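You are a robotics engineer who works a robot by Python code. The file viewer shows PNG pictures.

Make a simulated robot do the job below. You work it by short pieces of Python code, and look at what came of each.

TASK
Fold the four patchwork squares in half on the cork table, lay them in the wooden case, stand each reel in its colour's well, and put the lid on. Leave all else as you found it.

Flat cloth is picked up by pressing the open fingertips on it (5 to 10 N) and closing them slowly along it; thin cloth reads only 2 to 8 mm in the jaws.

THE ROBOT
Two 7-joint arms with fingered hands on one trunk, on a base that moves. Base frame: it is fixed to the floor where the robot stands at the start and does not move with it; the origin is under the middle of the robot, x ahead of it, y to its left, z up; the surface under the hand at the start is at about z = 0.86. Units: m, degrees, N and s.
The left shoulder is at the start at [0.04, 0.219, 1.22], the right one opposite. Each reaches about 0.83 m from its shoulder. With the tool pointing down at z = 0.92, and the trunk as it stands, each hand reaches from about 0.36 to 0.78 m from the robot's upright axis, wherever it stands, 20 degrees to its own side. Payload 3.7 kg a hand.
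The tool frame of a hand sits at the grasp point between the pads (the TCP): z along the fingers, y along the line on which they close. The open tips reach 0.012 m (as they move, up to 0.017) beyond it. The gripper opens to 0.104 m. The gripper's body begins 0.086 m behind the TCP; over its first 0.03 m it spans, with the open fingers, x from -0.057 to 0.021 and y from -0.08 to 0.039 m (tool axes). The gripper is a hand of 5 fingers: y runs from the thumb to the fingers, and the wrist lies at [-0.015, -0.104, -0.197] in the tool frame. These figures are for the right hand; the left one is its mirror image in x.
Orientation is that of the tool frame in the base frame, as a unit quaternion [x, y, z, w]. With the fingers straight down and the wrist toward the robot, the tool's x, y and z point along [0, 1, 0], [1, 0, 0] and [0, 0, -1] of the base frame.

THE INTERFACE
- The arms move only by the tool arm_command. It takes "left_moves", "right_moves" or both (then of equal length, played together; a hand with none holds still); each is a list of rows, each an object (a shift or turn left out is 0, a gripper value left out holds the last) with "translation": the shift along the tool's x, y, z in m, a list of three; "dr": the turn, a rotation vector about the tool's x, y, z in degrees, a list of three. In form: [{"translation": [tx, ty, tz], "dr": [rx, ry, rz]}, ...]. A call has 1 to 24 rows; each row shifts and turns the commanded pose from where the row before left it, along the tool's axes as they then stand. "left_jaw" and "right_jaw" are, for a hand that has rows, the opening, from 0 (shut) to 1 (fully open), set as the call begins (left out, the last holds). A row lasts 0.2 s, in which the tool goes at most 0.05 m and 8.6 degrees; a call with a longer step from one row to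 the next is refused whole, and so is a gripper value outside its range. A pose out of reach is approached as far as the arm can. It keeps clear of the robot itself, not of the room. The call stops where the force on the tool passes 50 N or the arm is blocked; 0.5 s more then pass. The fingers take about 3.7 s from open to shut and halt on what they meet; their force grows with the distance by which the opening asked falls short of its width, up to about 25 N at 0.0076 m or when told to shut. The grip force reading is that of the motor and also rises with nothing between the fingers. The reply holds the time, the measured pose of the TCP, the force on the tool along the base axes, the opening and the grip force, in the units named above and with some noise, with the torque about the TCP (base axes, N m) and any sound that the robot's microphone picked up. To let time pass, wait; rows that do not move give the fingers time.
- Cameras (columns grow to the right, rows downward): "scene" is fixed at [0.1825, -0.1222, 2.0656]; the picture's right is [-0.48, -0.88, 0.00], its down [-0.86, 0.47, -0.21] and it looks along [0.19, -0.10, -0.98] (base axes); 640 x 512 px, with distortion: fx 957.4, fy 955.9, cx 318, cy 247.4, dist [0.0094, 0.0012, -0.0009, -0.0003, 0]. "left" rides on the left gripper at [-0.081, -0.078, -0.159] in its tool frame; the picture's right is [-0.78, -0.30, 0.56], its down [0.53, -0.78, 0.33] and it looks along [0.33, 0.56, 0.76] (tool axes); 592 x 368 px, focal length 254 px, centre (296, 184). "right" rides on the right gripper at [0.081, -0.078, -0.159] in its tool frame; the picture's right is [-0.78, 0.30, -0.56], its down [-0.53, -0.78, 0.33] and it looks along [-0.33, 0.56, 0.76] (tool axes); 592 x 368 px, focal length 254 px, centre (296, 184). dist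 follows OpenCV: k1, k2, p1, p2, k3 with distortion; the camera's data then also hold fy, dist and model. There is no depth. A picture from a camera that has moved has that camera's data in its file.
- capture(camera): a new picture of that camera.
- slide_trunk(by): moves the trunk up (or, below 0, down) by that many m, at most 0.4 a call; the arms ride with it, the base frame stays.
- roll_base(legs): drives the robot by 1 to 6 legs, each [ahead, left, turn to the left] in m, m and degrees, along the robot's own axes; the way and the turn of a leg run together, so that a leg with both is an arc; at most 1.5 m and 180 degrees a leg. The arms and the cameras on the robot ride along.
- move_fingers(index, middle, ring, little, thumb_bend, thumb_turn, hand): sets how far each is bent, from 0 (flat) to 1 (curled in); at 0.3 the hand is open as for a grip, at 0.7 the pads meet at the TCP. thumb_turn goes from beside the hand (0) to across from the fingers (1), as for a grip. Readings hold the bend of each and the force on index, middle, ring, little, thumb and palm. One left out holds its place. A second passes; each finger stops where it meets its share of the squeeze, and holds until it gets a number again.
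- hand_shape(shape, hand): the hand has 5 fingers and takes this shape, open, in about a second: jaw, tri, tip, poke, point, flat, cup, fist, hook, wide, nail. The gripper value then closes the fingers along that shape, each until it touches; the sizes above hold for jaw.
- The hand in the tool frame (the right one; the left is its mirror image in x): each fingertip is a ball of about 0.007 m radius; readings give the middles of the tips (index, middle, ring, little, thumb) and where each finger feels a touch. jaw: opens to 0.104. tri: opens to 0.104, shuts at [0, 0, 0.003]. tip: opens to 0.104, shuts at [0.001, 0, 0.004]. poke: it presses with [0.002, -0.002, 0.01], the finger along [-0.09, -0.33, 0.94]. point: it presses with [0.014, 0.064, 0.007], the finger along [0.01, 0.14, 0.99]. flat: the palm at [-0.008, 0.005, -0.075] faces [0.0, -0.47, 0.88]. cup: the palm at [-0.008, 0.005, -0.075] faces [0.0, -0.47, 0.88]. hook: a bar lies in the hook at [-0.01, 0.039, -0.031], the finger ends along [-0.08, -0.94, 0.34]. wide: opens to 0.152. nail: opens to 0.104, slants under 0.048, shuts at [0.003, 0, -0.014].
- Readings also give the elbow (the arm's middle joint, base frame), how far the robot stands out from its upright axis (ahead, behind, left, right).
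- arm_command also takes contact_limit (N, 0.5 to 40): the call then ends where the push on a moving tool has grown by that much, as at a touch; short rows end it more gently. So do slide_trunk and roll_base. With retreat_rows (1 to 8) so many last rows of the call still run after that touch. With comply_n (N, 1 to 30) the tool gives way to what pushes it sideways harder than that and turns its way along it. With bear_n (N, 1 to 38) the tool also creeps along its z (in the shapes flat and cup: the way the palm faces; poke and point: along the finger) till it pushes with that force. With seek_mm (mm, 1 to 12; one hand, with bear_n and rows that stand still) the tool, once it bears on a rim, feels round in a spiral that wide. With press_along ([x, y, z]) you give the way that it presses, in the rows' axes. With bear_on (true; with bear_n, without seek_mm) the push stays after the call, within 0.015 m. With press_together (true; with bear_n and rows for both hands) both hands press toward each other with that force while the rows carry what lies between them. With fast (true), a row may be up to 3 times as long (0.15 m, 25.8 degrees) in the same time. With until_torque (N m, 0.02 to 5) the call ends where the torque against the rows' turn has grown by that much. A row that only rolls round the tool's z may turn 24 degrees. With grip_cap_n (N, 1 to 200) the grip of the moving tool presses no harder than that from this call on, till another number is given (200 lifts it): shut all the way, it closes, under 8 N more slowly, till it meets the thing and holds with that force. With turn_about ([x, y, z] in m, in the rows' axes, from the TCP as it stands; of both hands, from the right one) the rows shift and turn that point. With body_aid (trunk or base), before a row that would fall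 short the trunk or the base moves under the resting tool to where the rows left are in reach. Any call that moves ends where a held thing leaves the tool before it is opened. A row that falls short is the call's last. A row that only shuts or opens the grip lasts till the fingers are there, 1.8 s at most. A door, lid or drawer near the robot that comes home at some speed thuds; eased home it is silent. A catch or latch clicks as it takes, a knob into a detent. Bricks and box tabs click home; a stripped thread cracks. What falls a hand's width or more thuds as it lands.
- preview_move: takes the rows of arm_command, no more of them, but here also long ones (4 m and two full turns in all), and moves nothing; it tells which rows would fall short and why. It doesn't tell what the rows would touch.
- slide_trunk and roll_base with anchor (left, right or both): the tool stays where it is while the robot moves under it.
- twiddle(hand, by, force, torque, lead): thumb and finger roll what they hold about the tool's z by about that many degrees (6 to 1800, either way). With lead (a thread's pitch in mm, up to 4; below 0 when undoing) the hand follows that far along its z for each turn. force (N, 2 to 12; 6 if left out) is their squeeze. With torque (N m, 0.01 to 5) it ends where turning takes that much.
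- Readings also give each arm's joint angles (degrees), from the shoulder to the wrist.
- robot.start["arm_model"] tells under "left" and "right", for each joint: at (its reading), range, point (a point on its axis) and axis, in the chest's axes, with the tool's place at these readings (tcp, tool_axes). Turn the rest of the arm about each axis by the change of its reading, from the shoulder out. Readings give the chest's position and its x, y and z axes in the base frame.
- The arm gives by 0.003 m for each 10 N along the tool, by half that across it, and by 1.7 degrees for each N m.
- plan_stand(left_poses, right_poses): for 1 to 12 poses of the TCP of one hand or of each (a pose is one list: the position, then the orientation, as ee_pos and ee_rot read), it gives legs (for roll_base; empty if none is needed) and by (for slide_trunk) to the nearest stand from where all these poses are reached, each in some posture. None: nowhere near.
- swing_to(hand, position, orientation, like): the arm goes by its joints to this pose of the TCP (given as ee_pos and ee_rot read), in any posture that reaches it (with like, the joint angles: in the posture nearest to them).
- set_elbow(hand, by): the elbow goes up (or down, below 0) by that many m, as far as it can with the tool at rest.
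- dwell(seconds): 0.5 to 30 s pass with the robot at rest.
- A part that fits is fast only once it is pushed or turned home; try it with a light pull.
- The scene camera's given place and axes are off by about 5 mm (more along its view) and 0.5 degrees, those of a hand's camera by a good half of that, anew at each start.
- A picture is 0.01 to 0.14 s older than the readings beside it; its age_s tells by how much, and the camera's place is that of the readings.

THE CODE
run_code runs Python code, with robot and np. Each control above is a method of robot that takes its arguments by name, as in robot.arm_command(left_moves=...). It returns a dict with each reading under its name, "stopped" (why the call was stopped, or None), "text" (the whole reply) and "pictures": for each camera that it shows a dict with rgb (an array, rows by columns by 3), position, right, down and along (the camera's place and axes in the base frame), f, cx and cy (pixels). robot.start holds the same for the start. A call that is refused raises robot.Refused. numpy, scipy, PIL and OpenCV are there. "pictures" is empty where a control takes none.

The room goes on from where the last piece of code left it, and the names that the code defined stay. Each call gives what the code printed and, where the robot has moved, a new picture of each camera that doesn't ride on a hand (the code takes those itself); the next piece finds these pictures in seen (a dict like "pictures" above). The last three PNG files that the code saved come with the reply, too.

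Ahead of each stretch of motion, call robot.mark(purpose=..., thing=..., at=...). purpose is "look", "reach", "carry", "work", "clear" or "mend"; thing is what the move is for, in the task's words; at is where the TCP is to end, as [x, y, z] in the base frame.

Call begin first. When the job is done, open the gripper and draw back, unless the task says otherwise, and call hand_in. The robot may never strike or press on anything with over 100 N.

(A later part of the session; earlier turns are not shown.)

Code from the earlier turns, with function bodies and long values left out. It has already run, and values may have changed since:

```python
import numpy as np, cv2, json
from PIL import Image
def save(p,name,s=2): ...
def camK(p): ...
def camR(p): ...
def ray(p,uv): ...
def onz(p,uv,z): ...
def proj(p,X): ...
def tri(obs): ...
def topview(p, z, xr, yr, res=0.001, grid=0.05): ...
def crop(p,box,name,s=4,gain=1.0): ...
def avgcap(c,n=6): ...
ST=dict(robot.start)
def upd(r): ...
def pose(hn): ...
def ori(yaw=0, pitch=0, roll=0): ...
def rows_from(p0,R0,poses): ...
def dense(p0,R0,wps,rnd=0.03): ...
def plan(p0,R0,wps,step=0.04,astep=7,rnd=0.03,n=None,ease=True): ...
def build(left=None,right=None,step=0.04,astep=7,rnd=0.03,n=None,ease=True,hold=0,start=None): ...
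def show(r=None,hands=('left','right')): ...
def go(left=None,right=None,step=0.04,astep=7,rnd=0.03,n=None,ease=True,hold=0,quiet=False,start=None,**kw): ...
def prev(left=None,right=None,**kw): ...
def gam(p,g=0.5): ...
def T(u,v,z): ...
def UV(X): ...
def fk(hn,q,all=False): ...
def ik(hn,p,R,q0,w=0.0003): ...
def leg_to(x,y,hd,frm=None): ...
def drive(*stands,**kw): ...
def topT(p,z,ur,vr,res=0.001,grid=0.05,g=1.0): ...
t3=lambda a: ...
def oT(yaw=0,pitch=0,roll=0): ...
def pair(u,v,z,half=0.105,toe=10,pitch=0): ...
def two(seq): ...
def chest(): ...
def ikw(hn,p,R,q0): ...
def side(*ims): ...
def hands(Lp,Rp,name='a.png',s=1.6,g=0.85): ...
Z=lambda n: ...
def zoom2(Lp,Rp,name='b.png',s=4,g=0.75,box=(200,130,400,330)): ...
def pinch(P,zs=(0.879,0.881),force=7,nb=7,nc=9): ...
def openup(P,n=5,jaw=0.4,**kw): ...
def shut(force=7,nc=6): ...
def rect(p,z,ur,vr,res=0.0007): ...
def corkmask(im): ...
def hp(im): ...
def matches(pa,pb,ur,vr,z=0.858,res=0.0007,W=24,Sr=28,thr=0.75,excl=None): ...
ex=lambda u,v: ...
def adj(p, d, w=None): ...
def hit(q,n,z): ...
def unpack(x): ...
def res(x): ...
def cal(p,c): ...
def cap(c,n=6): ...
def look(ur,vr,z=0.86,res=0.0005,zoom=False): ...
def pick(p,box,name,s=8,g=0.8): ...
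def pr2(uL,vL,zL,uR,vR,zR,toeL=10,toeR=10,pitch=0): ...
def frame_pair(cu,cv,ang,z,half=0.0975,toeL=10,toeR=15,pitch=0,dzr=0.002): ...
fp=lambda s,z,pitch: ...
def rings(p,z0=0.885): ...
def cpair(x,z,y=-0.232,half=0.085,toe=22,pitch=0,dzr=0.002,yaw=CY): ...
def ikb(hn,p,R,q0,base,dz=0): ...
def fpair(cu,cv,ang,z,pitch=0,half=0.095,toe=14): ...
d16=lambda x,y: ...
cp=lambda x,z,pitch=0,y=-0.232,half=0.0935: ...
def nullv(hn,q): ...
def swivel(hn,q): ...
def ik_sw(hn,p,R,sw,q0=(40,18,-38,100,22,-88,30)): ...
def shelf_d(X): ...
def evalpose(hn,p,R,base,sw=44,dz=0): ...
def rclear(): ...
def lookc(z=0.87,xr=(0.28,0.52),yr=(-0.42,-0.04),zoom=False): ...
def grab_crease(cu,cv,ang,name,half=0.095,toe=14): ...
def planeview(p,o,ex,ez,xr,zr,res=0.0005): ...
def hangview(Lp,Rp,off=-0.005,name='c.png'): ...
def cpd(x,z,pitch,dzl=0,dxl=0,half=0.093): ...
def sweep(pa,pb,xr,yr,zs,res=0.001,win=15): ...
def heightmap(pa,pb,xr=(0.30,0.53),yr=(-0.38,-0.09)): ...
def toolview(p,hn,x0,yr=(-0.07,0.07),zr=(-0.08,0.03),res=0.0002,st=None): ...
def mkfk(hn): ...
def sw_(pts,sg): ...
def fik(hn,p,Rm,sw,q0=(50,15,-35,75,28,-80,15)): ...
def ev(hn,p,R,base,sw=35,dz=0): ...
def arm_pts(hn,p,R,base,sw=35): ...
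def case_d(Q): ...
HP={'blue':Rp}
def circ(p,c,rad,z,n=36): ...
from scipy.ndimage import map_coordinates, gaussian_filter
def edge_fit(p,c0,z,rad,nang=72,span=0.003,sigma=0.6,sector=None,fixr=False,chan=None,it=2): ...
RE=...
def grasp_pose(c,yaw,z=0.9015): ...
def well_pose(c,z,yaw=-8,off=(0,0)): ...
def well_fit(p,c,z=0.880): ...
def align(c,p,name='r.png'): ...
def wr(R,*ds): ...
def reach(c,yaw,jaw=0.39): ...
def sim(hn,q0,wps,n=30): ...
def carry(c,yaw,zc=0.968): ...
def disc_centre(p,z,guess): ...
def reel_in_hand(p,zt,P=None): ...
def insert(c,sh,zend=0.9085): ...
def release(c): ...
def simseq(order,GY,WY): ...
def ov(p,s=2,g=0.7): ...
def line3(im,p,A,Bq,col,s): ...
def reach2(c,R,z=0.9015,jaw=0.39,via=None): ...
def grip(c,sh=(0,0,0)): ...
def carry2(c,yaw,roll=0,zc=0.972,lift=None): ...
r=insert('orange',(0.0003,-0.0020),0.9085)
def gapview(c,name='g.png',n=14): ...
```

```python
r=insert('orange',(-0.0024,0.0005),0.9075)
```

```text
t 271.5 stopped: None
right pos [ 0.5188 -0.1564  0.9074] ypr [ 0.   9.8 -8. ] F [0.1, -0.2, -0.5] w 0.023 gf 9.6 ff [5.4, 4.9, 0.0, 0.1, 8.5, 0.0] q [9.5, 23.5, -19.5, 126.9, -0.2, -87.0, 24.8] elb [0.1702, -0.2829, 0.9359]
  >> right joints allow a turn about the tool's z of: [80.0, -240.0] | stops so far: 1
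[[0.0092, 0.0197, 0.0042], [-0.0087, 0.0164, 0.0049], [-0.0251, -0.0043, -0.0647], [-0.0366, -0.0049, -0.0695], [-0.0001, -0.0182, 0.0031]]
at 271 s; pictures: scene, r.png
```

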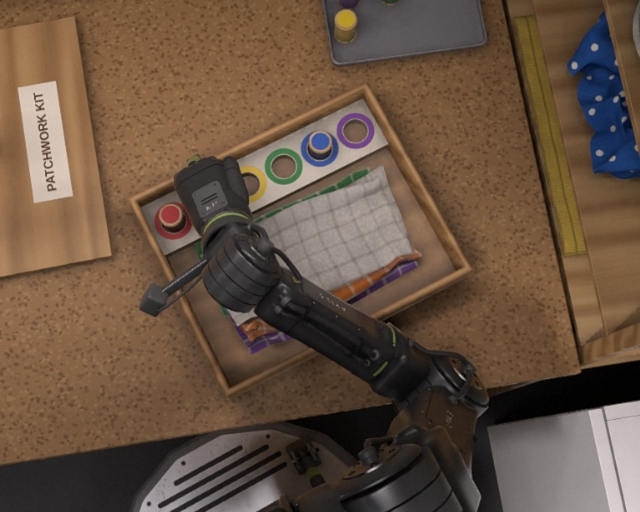

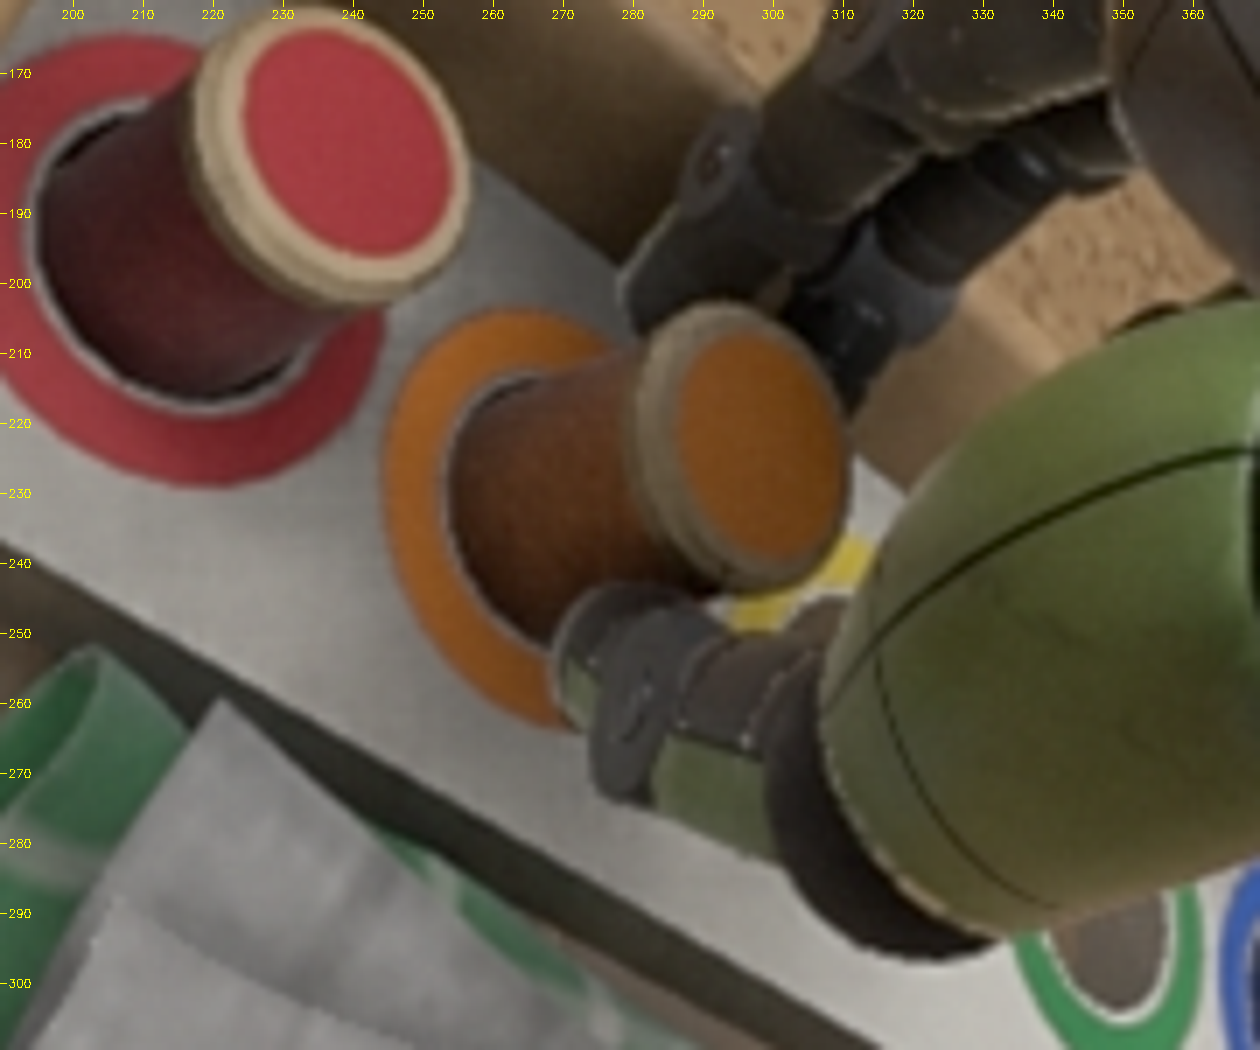

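```python
r=release('orange')
GY={'green':-18,'yellow':22,'purple':-10}; WY={'green':-5,'yellow':0,'purple':-8}
simseq(['green','yellow','purple'],GY,WY)
simseq(['green','yellow','purple'],dict(GY,yellow=-70,purple=-25),WY)
simseq(['green','purple','yellow'],dict(GY,purple=-72,yellow=-15),WY)
```

```text
t 273.1 stopped: None
right pos [ 0.5155 -0.1559  0.9433] ypr [ 0.1  9.8 -8.2] F [0.0, -0.4, -0.4] w 0.0331 gf 0.0 ff [0.0, 0.0, 0.1, 0.0, 0.0, 0.0] q [13.7, 23.0, -18.5, 130.6, 2.0, -94.5, 23.3] elb [0.1913, -0.2801, 0.9399]
  >> right joints allow a turn about the tool's z of: [70.0, -240.0] | stops so far: 1
green sh 0.123 cs 0.086 ez 0.941 sw 36 | yellow sh 0.086 cs 0.111 ez 0.957 sw 46 | purple sh 0.035 cs 0.119 ez 0.983 sw 59
green sh 0.123 cs 0.086 ez 0.941 sw 36 | yellow sh 0.131 cs 0.071 ez 0.939 sw 29 | purple sh 0.112 cs 0.086 ez 0.940 sw 33
green sh 0.123 cs 0.086 ez 0.941 sw 36 | purple sh 0.111 cs 0.077 ez 0.957 sw 34 | yellow sh 0.117 cs 0.092 ez 0.940 sw 29
at 273 s; pictures: scene, r.png
```

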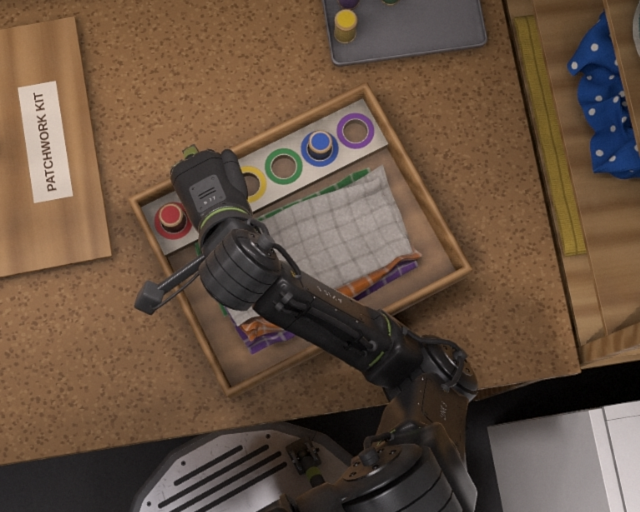

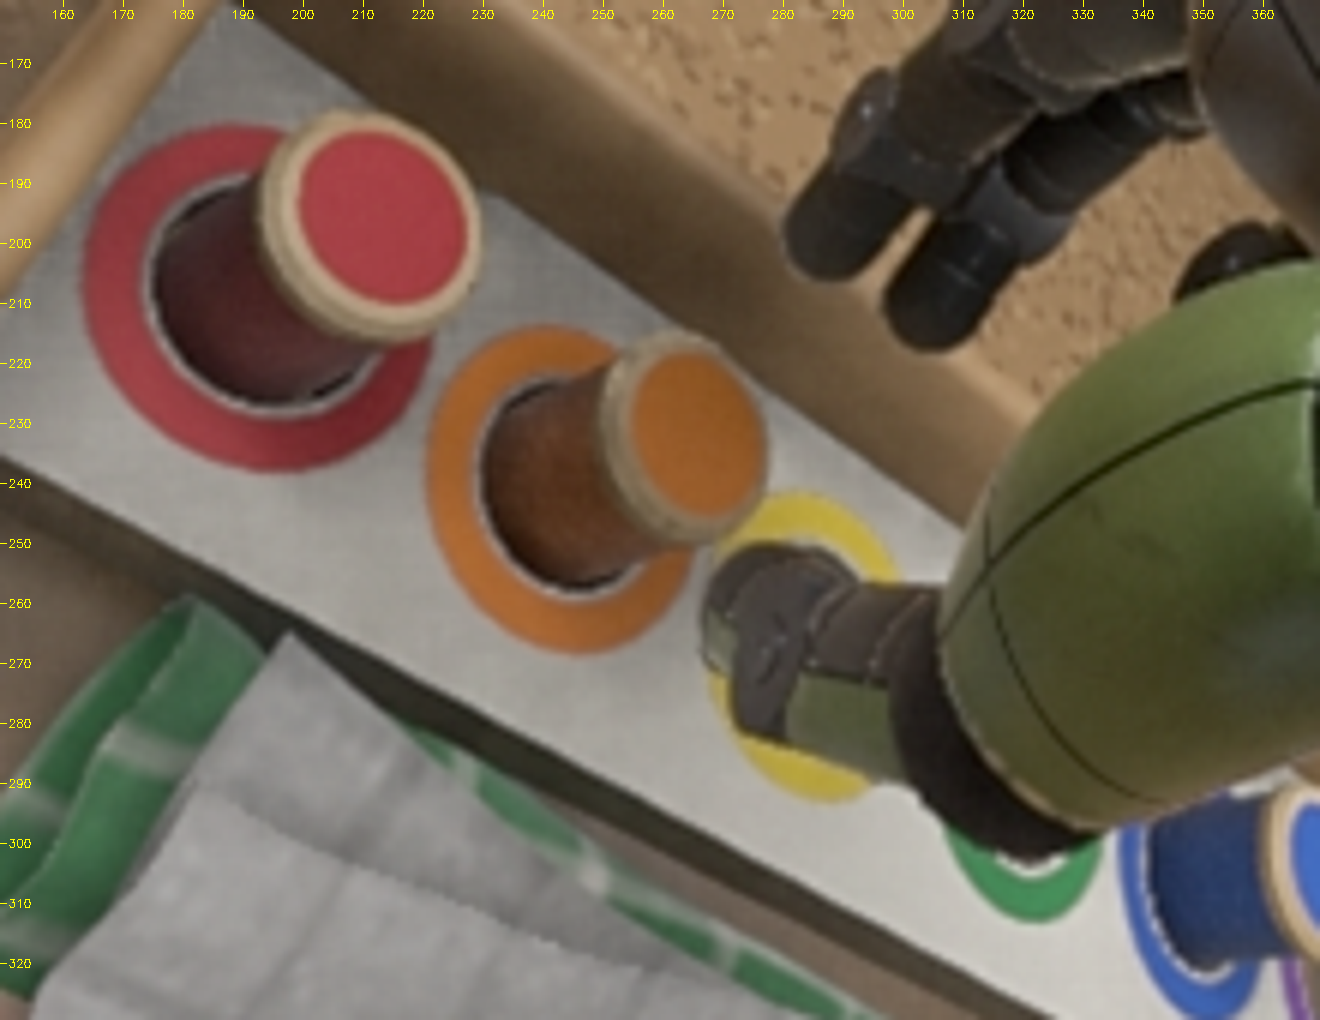

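```python
r,e=reach2('green',ori(-18,10))
```

```text
t 276.6 stopped: None
right pos [ 0.6743 -0.5034  0.9013] ypr [-18.1  10.2   0.1] F [0.0, -0.2, -0.2] w 0.0396 gf 0.0 ff [0.0, 0.0, 0.1, 0.1, 0.1, 0.0] q [36.9, 38.1, 3.4, 58.8, 30.9, -55.0, -4.0] elb [0.2689, -0.3591, 1.035]
  >> right joints allow a turn about the tool's z of: [80.0, -40.0] | stops so far: 1
shelf clearance (axis) 0.134 swivel 28 elbow uv [ 0.375  -0.2469  1.0348]
top in tool [-0.0015 -0.     -0.0027]
at 277 s; pictures: scene, r.png
```

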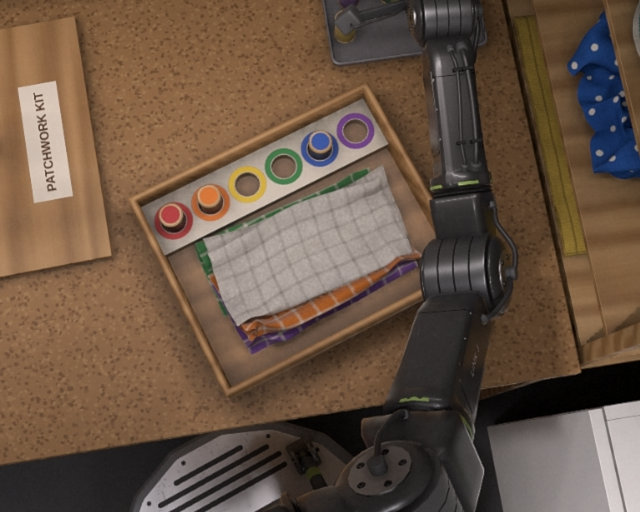

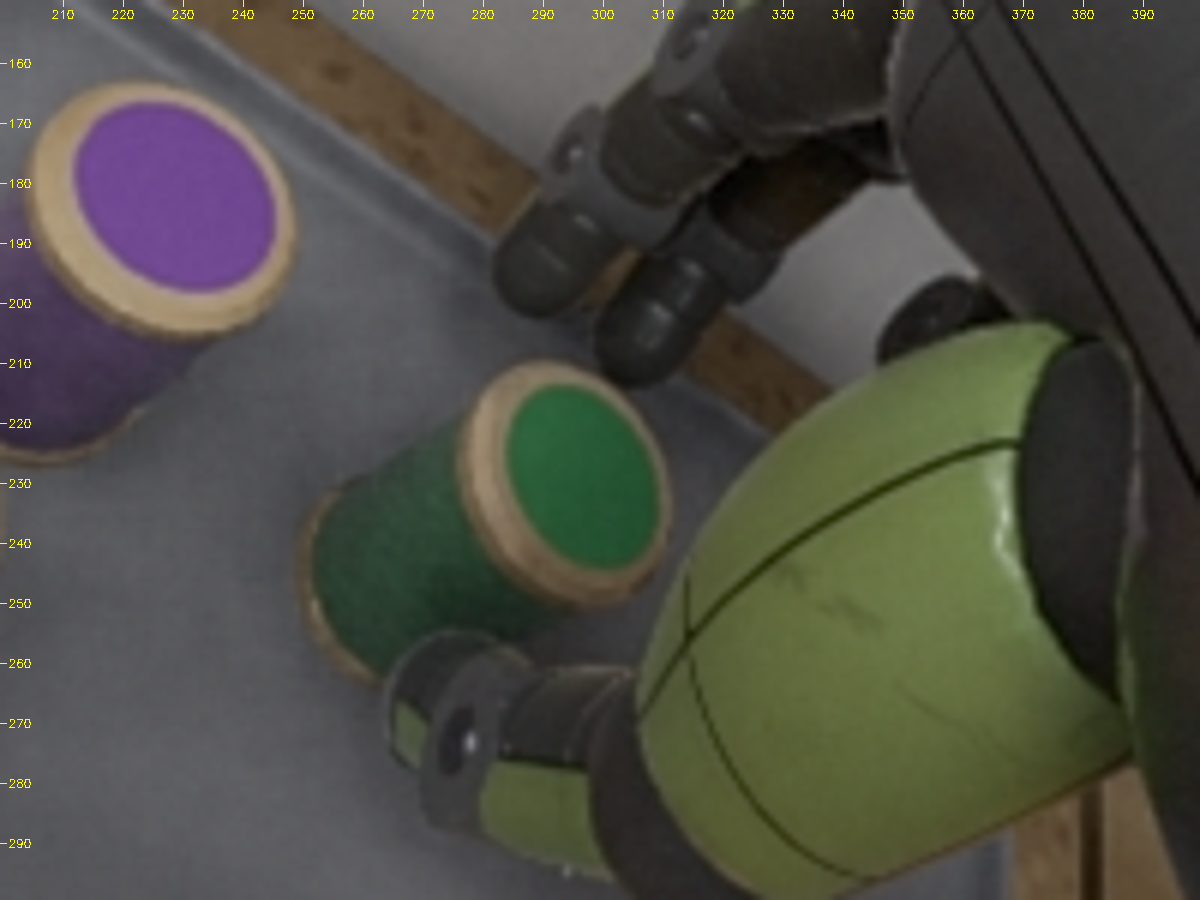

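```python
def grip(c,sh=(0,0,0)):
    rows=([{'translation':[float(x) for x in sh]}] if np.linalg.norm(sh)>0.0008 else [])+Z(6)
    r=upd(robot.arm_command(right_moves=rows,right_jaw=0,grip_cap_n=10)); show(r,['right']); print(ST['right_fingertips'])
    return r
r=grip('green',(-0.0005,-0.0022,0))
if ST['right_gripper_force']>6 and ST['right_gripper_width']>0.017 and not r['stopped']:
    r,d=carry2('green',-5)
```

```text
t 278.4 stopped: None
right pos [ 0.6713 -0.5026  0.9002] ypr [-18.1  10.1   0. ] F [-0.1, -0.2, -0.1] w 0.0247 gf 7.1 ff [2.1, 3.7, 0.0, 0.0, 5.6, 0.0] q [36.1, 38.2, 3.7, 59.8, 31.0, -55.2, -3.7] elb [0.266, -0.3589, 1.033]
  >> right joints allow a turn about the tool's z of: [90.0, -40.0] | stops so far: 1
[[0.0091, 0.0179, 0.0036], [-0.0077, 0.0193, 0.0049], [-0.0251, -0.0073, -0.0596], [-0.0364, -0.007, -0.0673], [-0.0001, -0.0193, 0.0037]]
   ridge [ 0.6751 -0.5031] edge [ 0.6749 -0.5035]
in hand: top [-0.0031  0.004  -0.0031] bottom [ 0.0003 -0.003   0.0383] 0.84 bottom-top [1.3 3.1]
t 281.4 stopped: None
right pos [ 0.5174 -0.2592  0.9207] ypr [-5.  10.1  0.2] F [-0.1, -0.2, -0.2] w 0.0237 gf 7.2 ff [2.2, 4.4, 0.0, 0.0, 5.9, 0.1] q [1.6, 31.4, 3.5, 125.4, 21.1, -78.4, 19.7] elb [0.1299, -0.329, 0.9531]
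  >> right joints allow a turn about the tool's z of: [100.0, -220.0] | stops so far: 1
shelf clearance (axis) 0.139 swivel 34 elbow uv [ 0.2341 -0.2646  0.9528]
[[0.0091, 0.0179, 0.0036], [-0.0092, 0.0195, 0.0038], [-0.025, -0.004, -0.065], [-0.037, -0.0062, -0.0706], [-0.0001, -0.0193, 0.0037]]
   ridge [ 0.5208 -0.26  ] edge [ 0.52   -0.2592]
top [ 0.5203 -0.263 ] 0.0119 1.0 bottom [ 0.52   -0.2592] 0.91 well [ 0.5222 -0.2584] 1.0 well-bottom mm [2.3 0.8] well-top [1.9 4.6]
h 0.0043 parallax mm [-2.4  2.1]
at 281 s; pictures: scene, r.png, g.png
```

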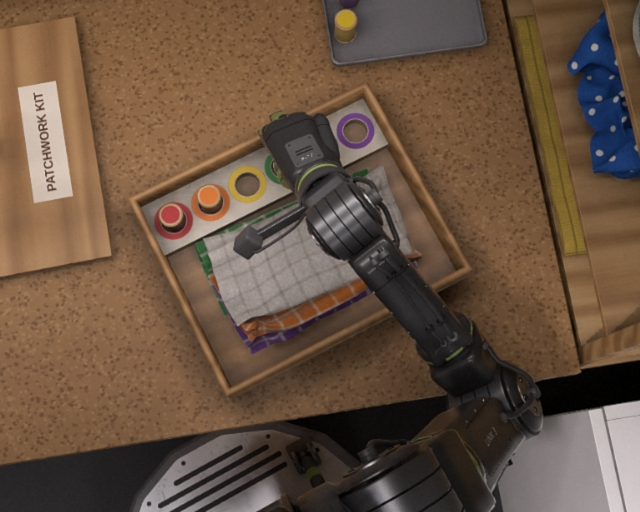

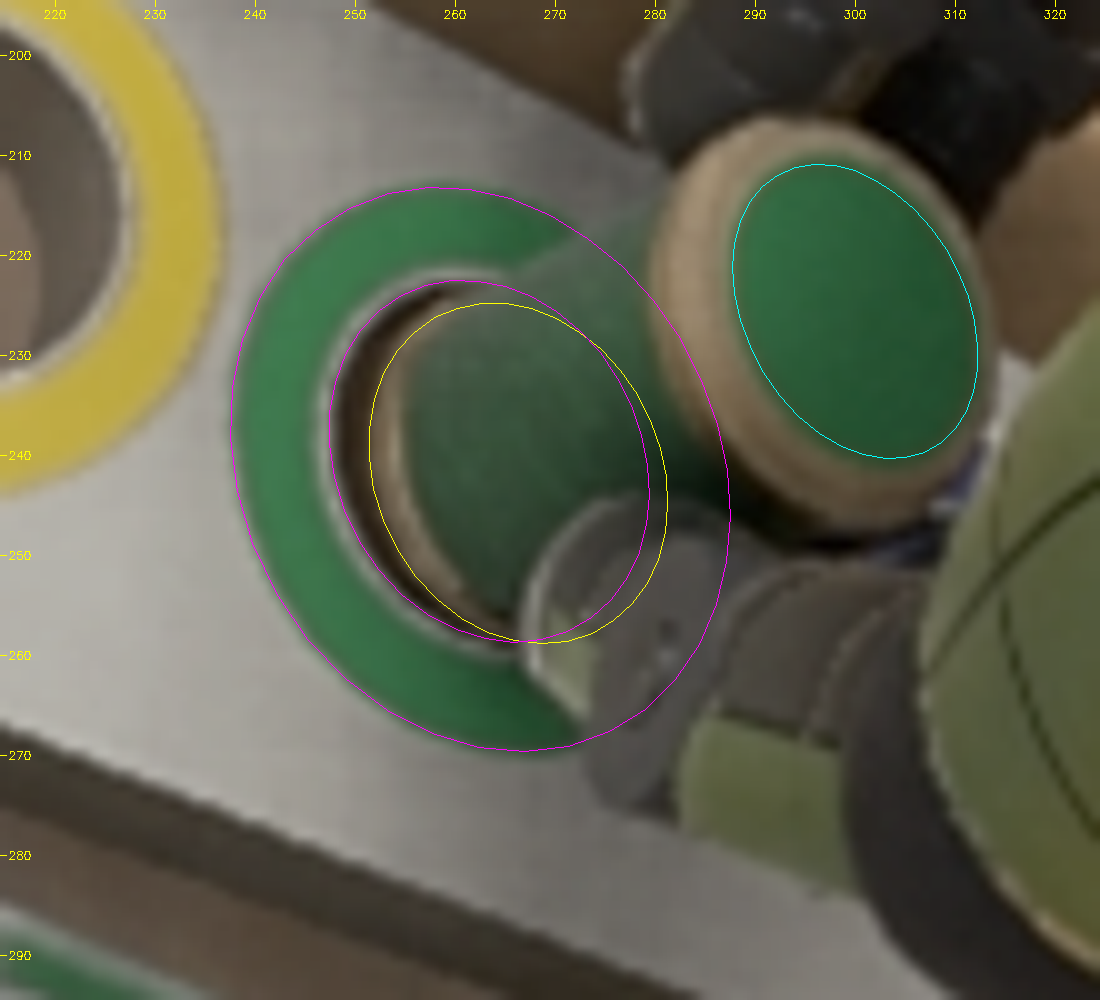

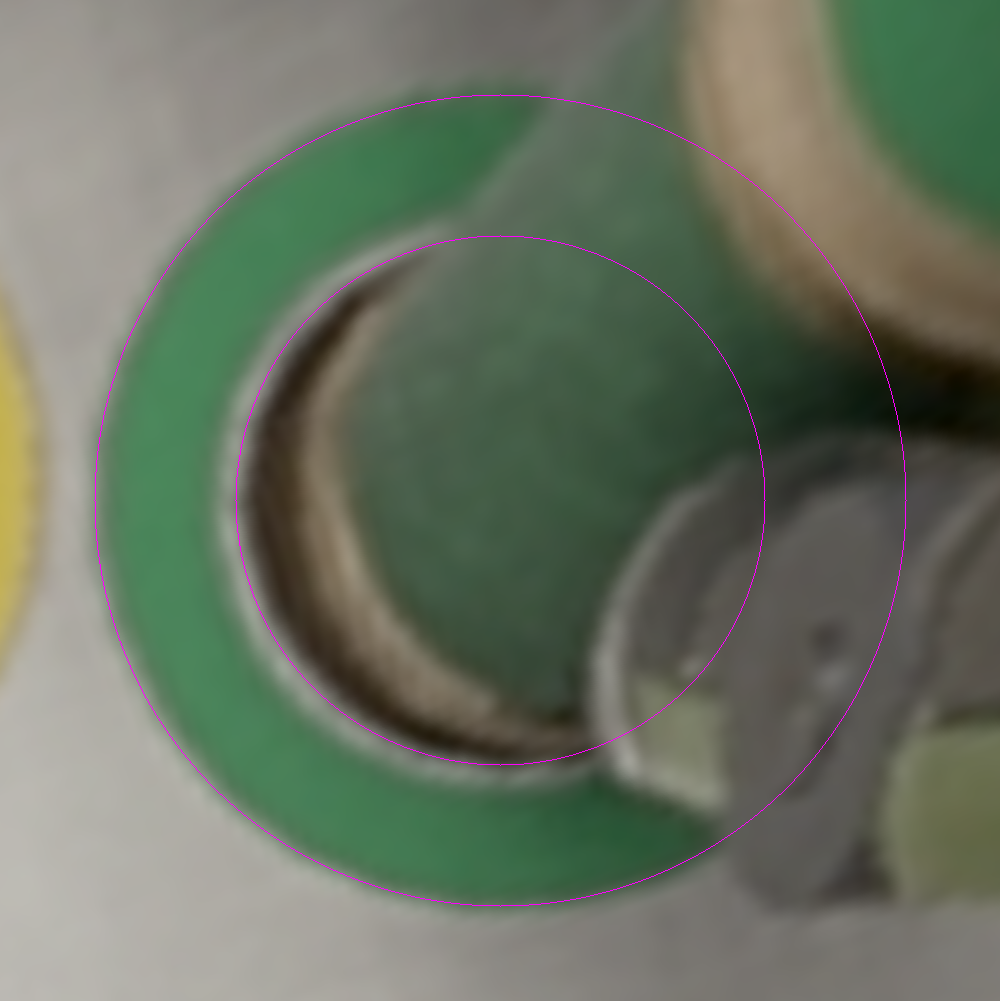

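```python
r=insert('green',(0.0013,0.0008),0.9090)
```

```text
t 282.9 stopped: None
right pos [ 0.5189 -0.2584  0.9103] ypr [-5.1 10.2  0.1] F [-0.6, -0.5, 0.3] w 0.0235 gf 7.3 ff [2.0, 5.3, 0.0, 0.0, 5.9, 0.1] q [0.8, 30.8, 2.9, 124.2, 20.0, -76.4, 19.5] elb [0.1272, -0.326, 0.95]
  >> right joints allow a turn about the tool's z of: [100.0, -220.0] | stops so far: 1
[[0.0091, 0.0179, 0.0036], [-0.0092, 0.0195, 0.0038], [-0.025, -0.004, -0.065], [-0.037, -0.0062, -0.0706], [-0.0014, -0.0199, 0.0032]]
at 283 s; pictures: scene, r.png
```

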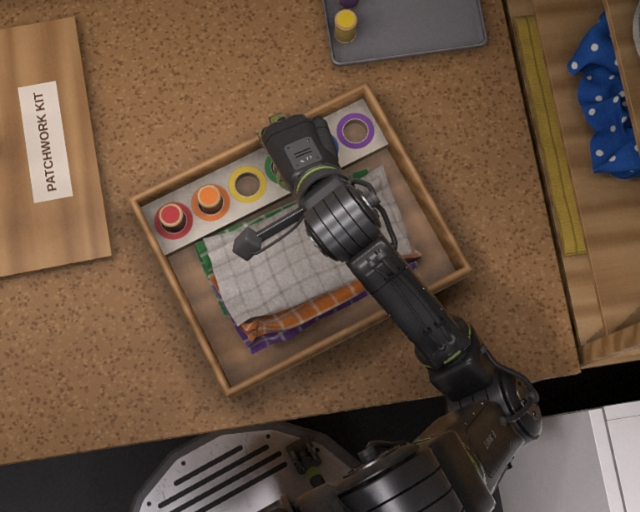

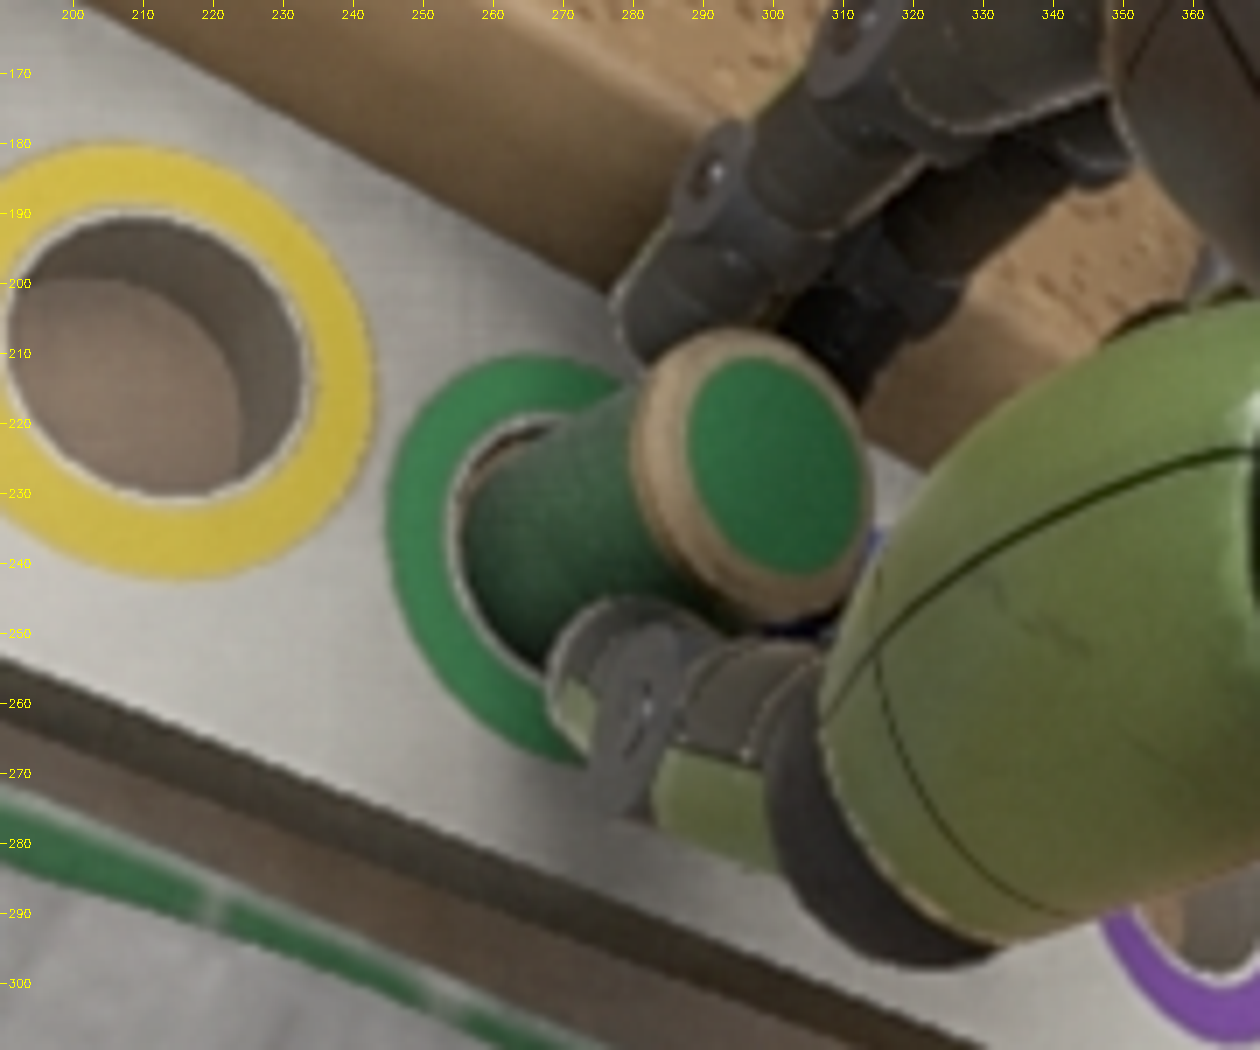

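```python
r=release('green')
pw_,Rw_=pose('right')
def simfrom(q,order,GY,WY):
    cur=pose('right'); res=[]
    for c in order:
        p,Rg=grasp_pose(c,GY[c]); wps=[(np.r_[p[:2],0.953],Rg),(p,Rg)]; cur=(p,Rg)
        pw,Rw=well_pose(c,0.91,WY[c]); wps+=[(np.r_[cur[0][:2],0.968],cur[1]),(np.r_[pw[:2],0.968],Rw),(pw,Rw),(pw+[0,0,0.035],Rw)]; cur=(pw,Rw)
        o=sim('right',q,wps,4); q=o[-1,4:]
        res.append(f"{c} sh {o[:,1].min():.3f} cs {o[:,2].min():.3f} ez {o[:,3].min():.3f} sw {o[-1,0]:.0f}")
    print(' | '.join(res))
for sw in (35,28,22):
    q0,e,Q,W=arm_pts('right',pw_,Rw_,ST['robot x, y, heading'],sw); print(sw,W[3][2].round(3),end=' ')
    simfrom(q0,['yellow','purple'],{'yellow':22,'purple':-25},{'yellow':0,'purple':-12})
```

```text
t 284.5 stopped: None
right pos [ 0.5163 -0.2592  0.9458] ypr [-5.1 10.1  0.1] F [-0.2, -0.2, -0.3] w 0.0331 gf 0.0 ff [0.0, 0.0, 0.0, 0.1, 0.0, 0.0] q [4.5, 32.7, 4.1, 127.6, 23.0, -83.3, 20.5] elb [0.1438, -0.3351, 0.9581]
  >> right joints allow a turn about the tool's z of: [90.0, -220.0] | stops so far: 1
35 0.961 yellow sh 0.087 cs 0.116 ez 0.980 sw 45 | purple sh 0.050 cs 0.120 ez 1.000 sw 53
28 0.945 yellow sh 0.110 cs 0.105 ez 0.958 sw 37 | purple sh 0.080 cs 0.103 ez 0.978 sw 43
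22 0.934 yellow sh 0.118 cs 0.095 ez 0.942 sw 30 | purple sh 0.109 cs 0.090 ez 0.961 sw 35
at 284 s; pictures: scene, r.png
```

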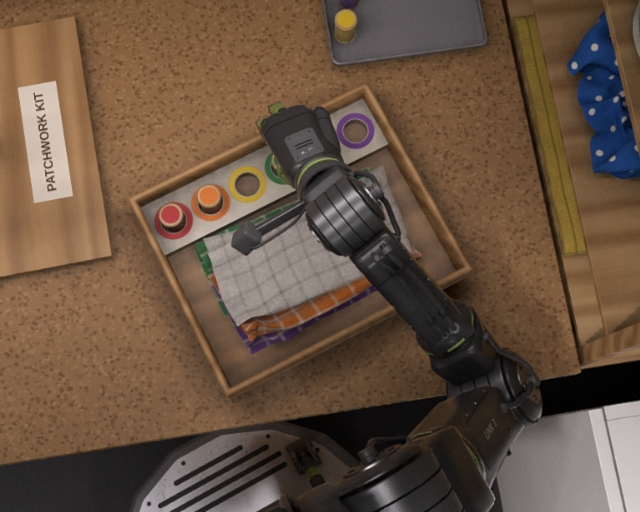

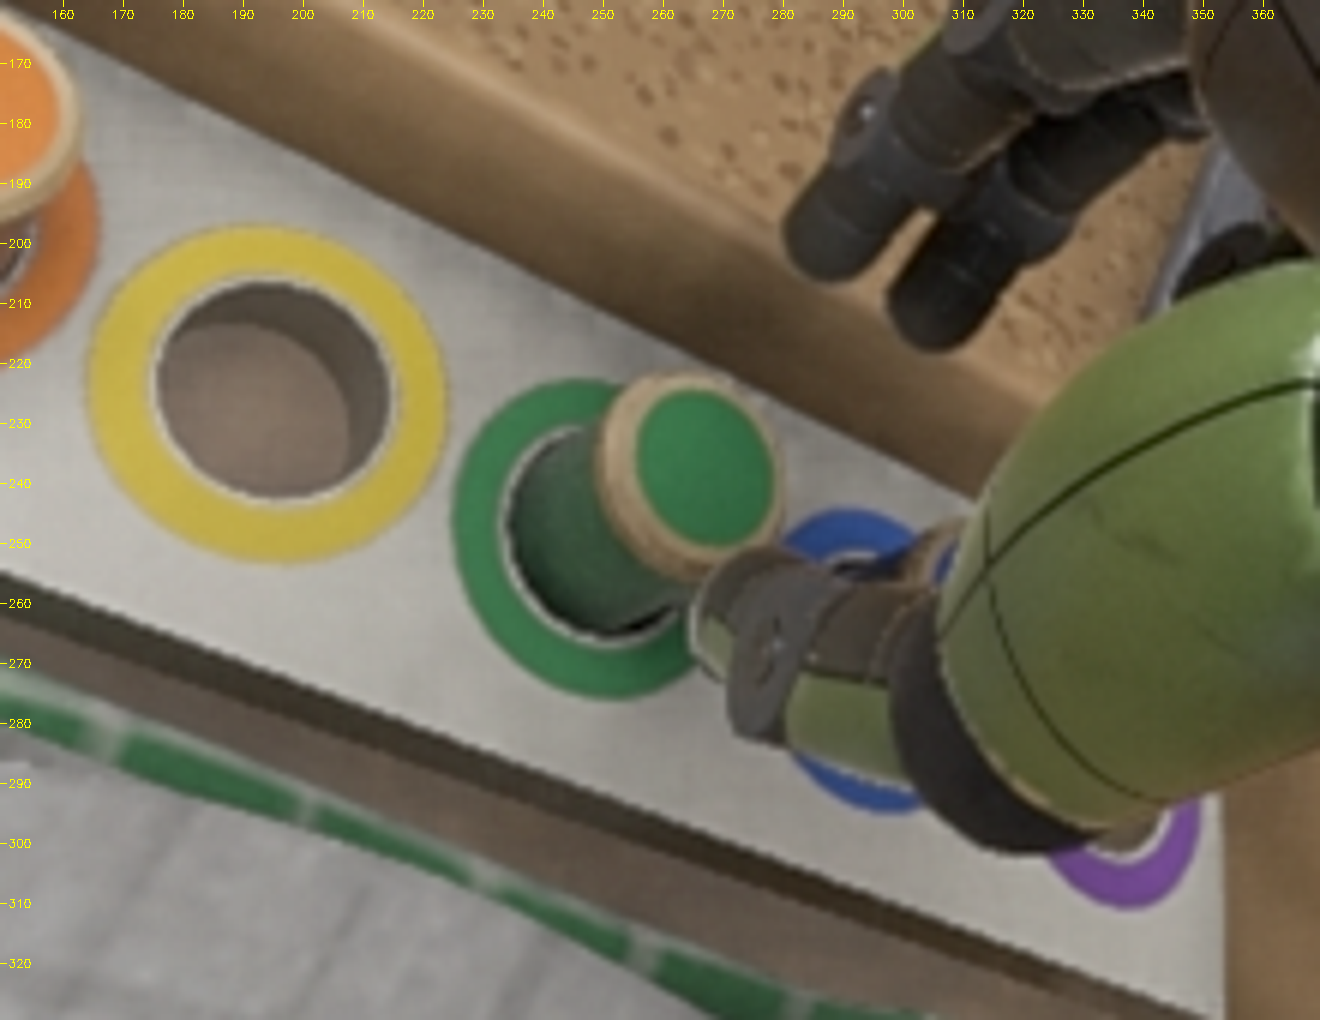

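```python
for c in ('yellow','purple'):
    for k in ('blue','red_g','green_o'):
        try: print(c,k,np.round(UV(np.r_[disc_centre(HP[k],0.904,RE[c]),0])[:2],4))
        except Exception as ex: print(ex)
robot.mark(purpose='reach',thing='yellow reel',at=[float(RE['yellow'][0]),float(RE['yellow'][1]),0.9015])
r=upd(robot.set_elbow(hand='right',by=-0.021)); rclear()
RE['yellow']=RE['yellow']-ori(22,0).apply([0,0.0015,0])
r,e=reach2('yellow',ori(22,10))
```

```text
yellow blue [ 0.7572 -0.178 ]
yellow red_g [ 0.7581 -0.1771]
yellow green_o [ 0.7572 -0.1783]
purple blue [ 0.8046 -0.1904]
purple red_g [ 0.8065 -0.1899]
purple green_o [ 0.8055 -0.1911]
shelf clearance (axis) 0.166 swivel 27 elbow uv [ 0.2432 -0.2356  0.9422]
t 287.3 stopped: None
right pos [ 0.6521 -0.4248  0.9005] ypr [21.9  9.8  0. ] F [-0.2, -0.4, -0.2] w 0.0394 gf 0.1 ff [0.1, 0.0, 0.0, 0.1, 0.1, 0.0] q [36.6, 39.1, 5.0, 57.8, 61.5, -68.8, -48.5] elb [0.2648, -0.3639, 1.0369]
  >> right joints allow a turn about the tool's z of: [150.0, -30.0] | stops so far: 1
shelf clearance (axis) 0.118 swivel 28 elbow uv [ 0.3736 -0.2525  1.0364]
top in tool [ 0.001   0.0041 -0.0028]
at 287 s; pictures: scene, r.png
```

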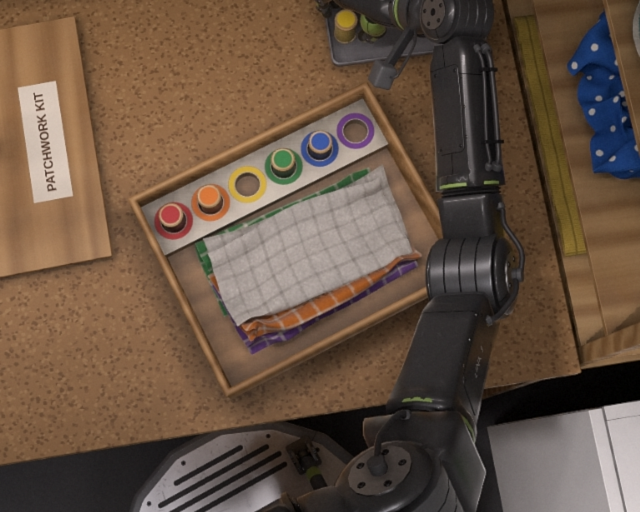

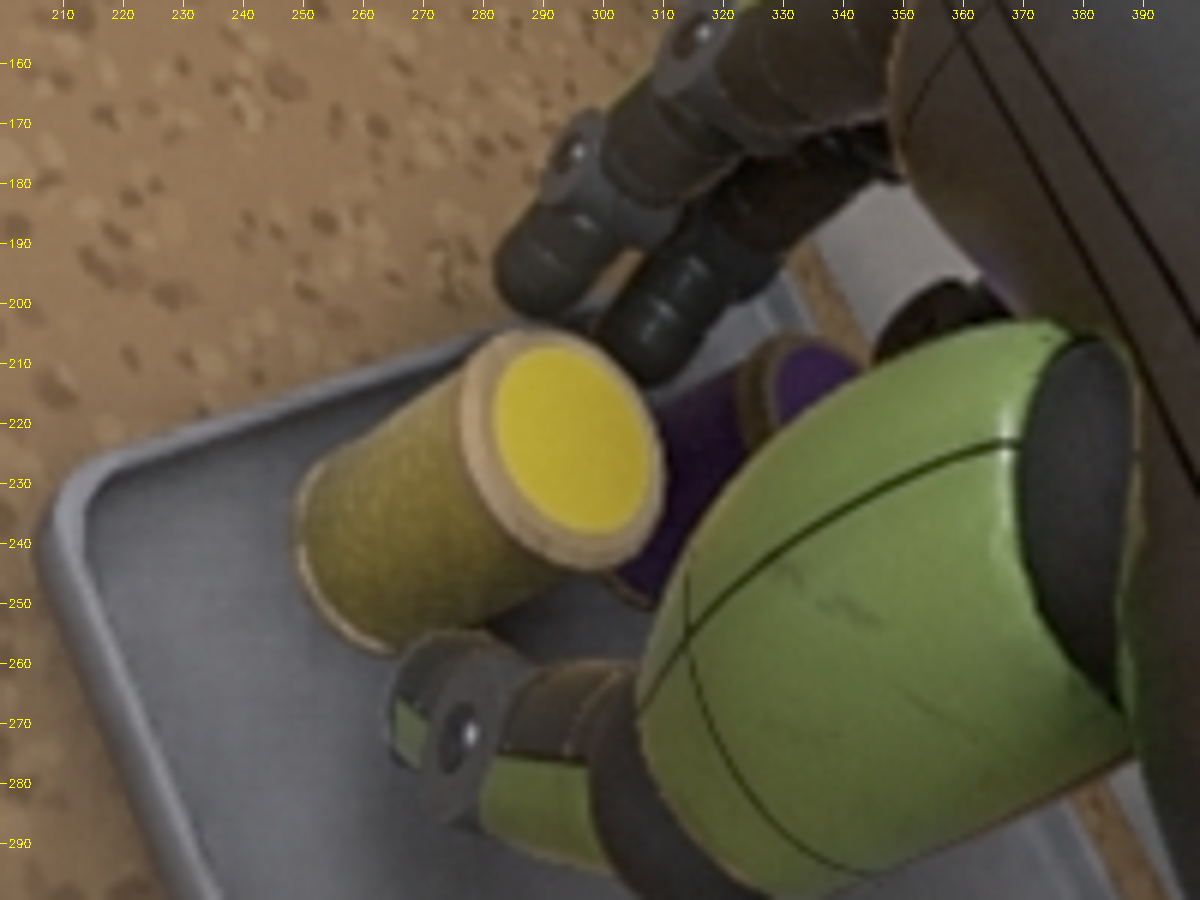

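```python
r=grip('yellow',(0.0007,0.001,0))
if ST['right_gripper_force']>6 and ST['right_gripper_width']>0.017 and not r['stopped']:
    r,d=carry2('yellow',0)
```

```text
t 289.2 stopped: None
right pos [ 0.6521 -0.4241  0.901 ] ypr [21.9  9.8  0. ] F [-0.1, -0.3, -0.1] w 0.0244 gf 9.5 ff [4.1, 4.6, 0.0, 0.0, 8.2, 0.0] q [36.5, 39.1, 5.0, 58.1, 61.4, -68.8, -48.3] elb [0.265, -0.3628, 1.0359]
  >> right joints allow a turn about the tool's z of: [150.0, -30.0] | stops so far: 1
[[0.0085, 0.0207, 0.0033], [-0.0091, 0.0194, 0.004], [-0.0248, -0.0067, -0.0625], [-0.0362, -0.008, -0.0672], [0.0001, -0.018, 0.0025]]
   ridge [ 0.6558 -0.4201] edge [ 0.6559 -0.42  ]
in hand: top [ 0.0006  0.0057 -0.002 ] bottom [ 0.0024 -0.0017  0.0393] 0.89 bottom-top [-1.   1.6]
t 292.0 stopped: None
right pos [ 0.5175 -0.2088  0.9214] ypr [0.1 9.9 0.2] F [-0.1, -0.1, -0.2] w 0.0237 gf 10.0 ff [3.9, 4.4, 0.0, 0.0, 8.1, 0.0] q [4.4, 26.4, -1.9, 127.3, 17.9, -81.4, 17.5] elb [0.1449, -0.3031, 0.9401]
  >> right joints allow a turn about the tool's z of: [90.0, -230.0] | stops so far: 1
shelf clearance (axis) 0.166 swivel 29 elbow uv [ 0.2385 -0.2356  0.9406]
[[0.0088, 0.021, 0.004], [-0.0091, 0.0194, 0.004], [-0.0247, -0.0055, -0.0649], [-0.0367, -0.006, -0.0713], [0.0001, -0.018, 0.0025]]
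   ridge [ 0.5228 -0.2061] edge [ 0.5216 -0.2054]
top [ 0.5228 -0.2076] 0.0119 1.0 bottom [ 0.5216 -0.2054] 0.7 well [ 0.523  -0.2065] 0.84 well-bottom mm [ 1.4 -1.1] well-top [0.2 1.1]
h 0.0042 parallax mm [-2.5  1.8]
at 292 s; pictures: scene, r.png, g.png
```

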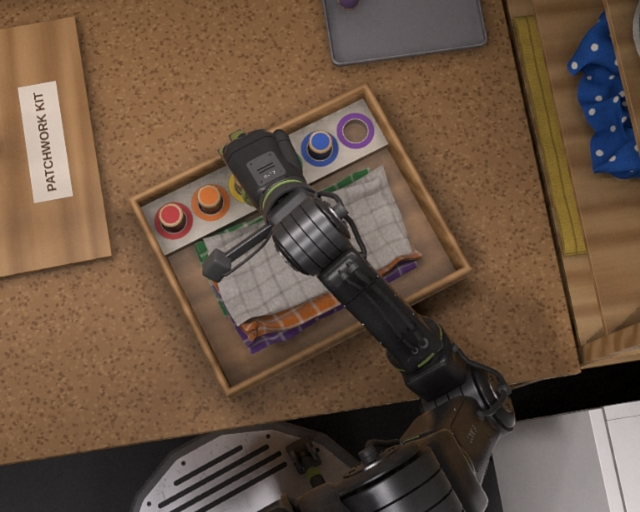

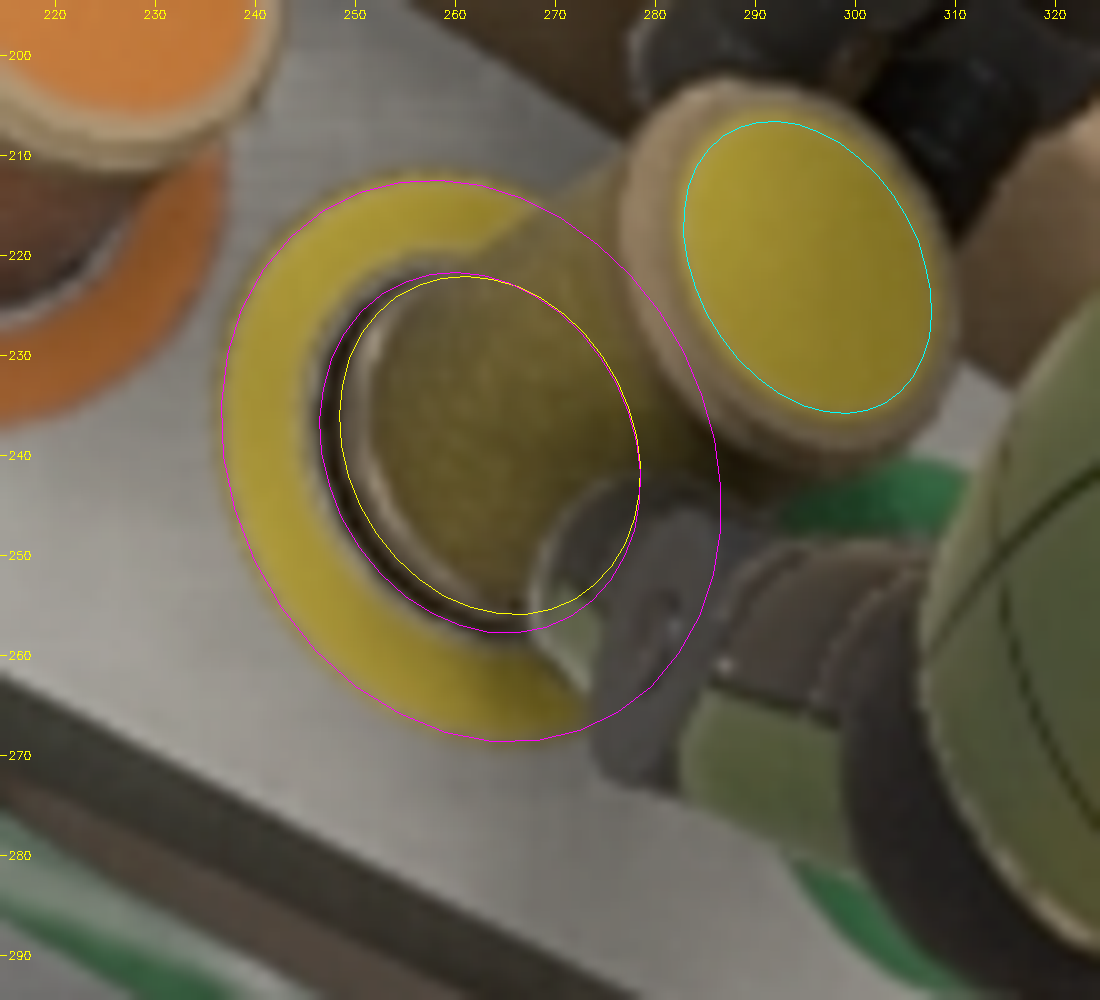

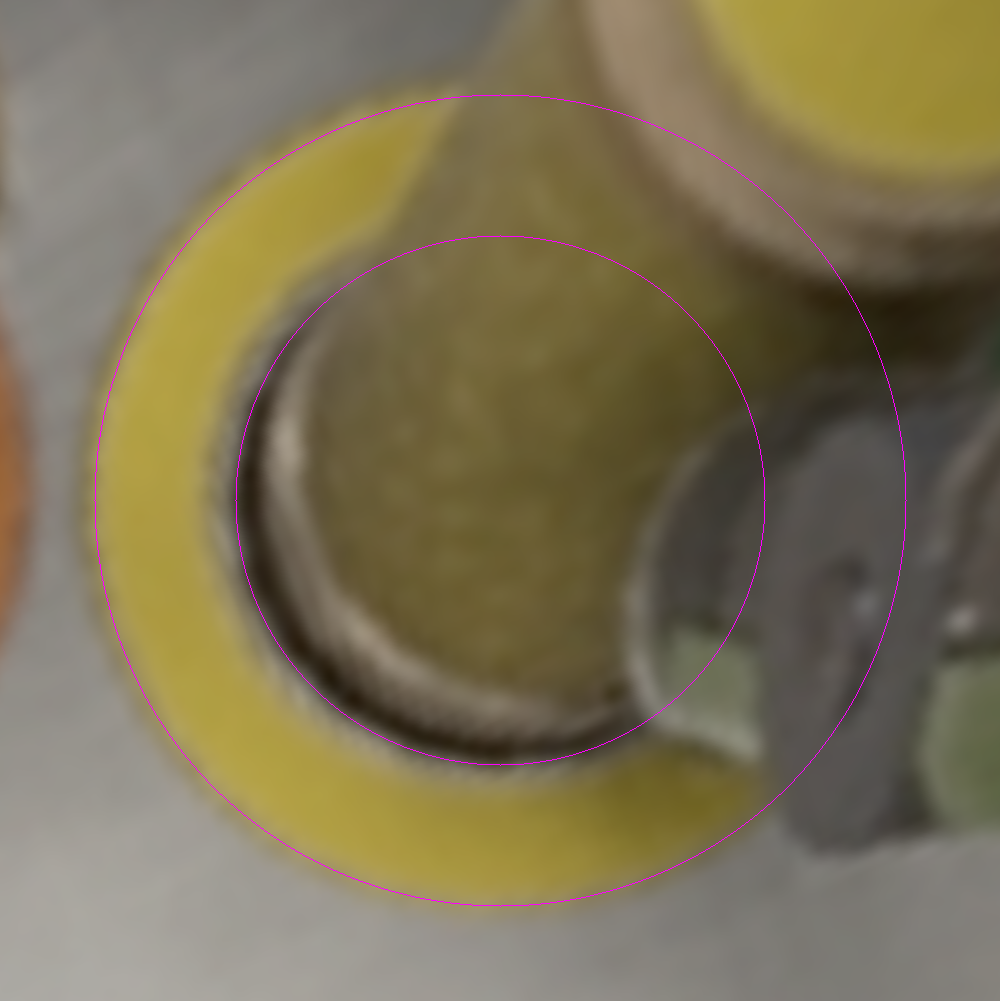

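```python
r=insert('yellow',(0.0011,-0.0008),0.9095)
```

```text
t 293.8 stopped: None
right pos [ 0.5188 -0.21    0.9105] ypr [ 0.1 10.   0.2] F [-0.8, 0.1, 0.5] w 0.0237 gf 9.9 ff [3.8, 5.4, 0.1, 0.0, 8.3, 0.0] q [3.1, 26.2, -2.0, 126.0, 17.4, -78.9, 17.0] elb [0.1379, -0.3021, 0.9391]
  >> right joints allow a turn about the tool's z of: [90.0, -230.0] | stops so far: 1
[[0.0088, 0.021, 0.004], [-0.0091, 0.0194, 0.004], [-0.0247, -0.0055, -0.0649], [-0.0367, -0.006, -0.0713], [0.0001, -0.018, 0.0025]]
at 294 s; pictures: scene, r.png
```

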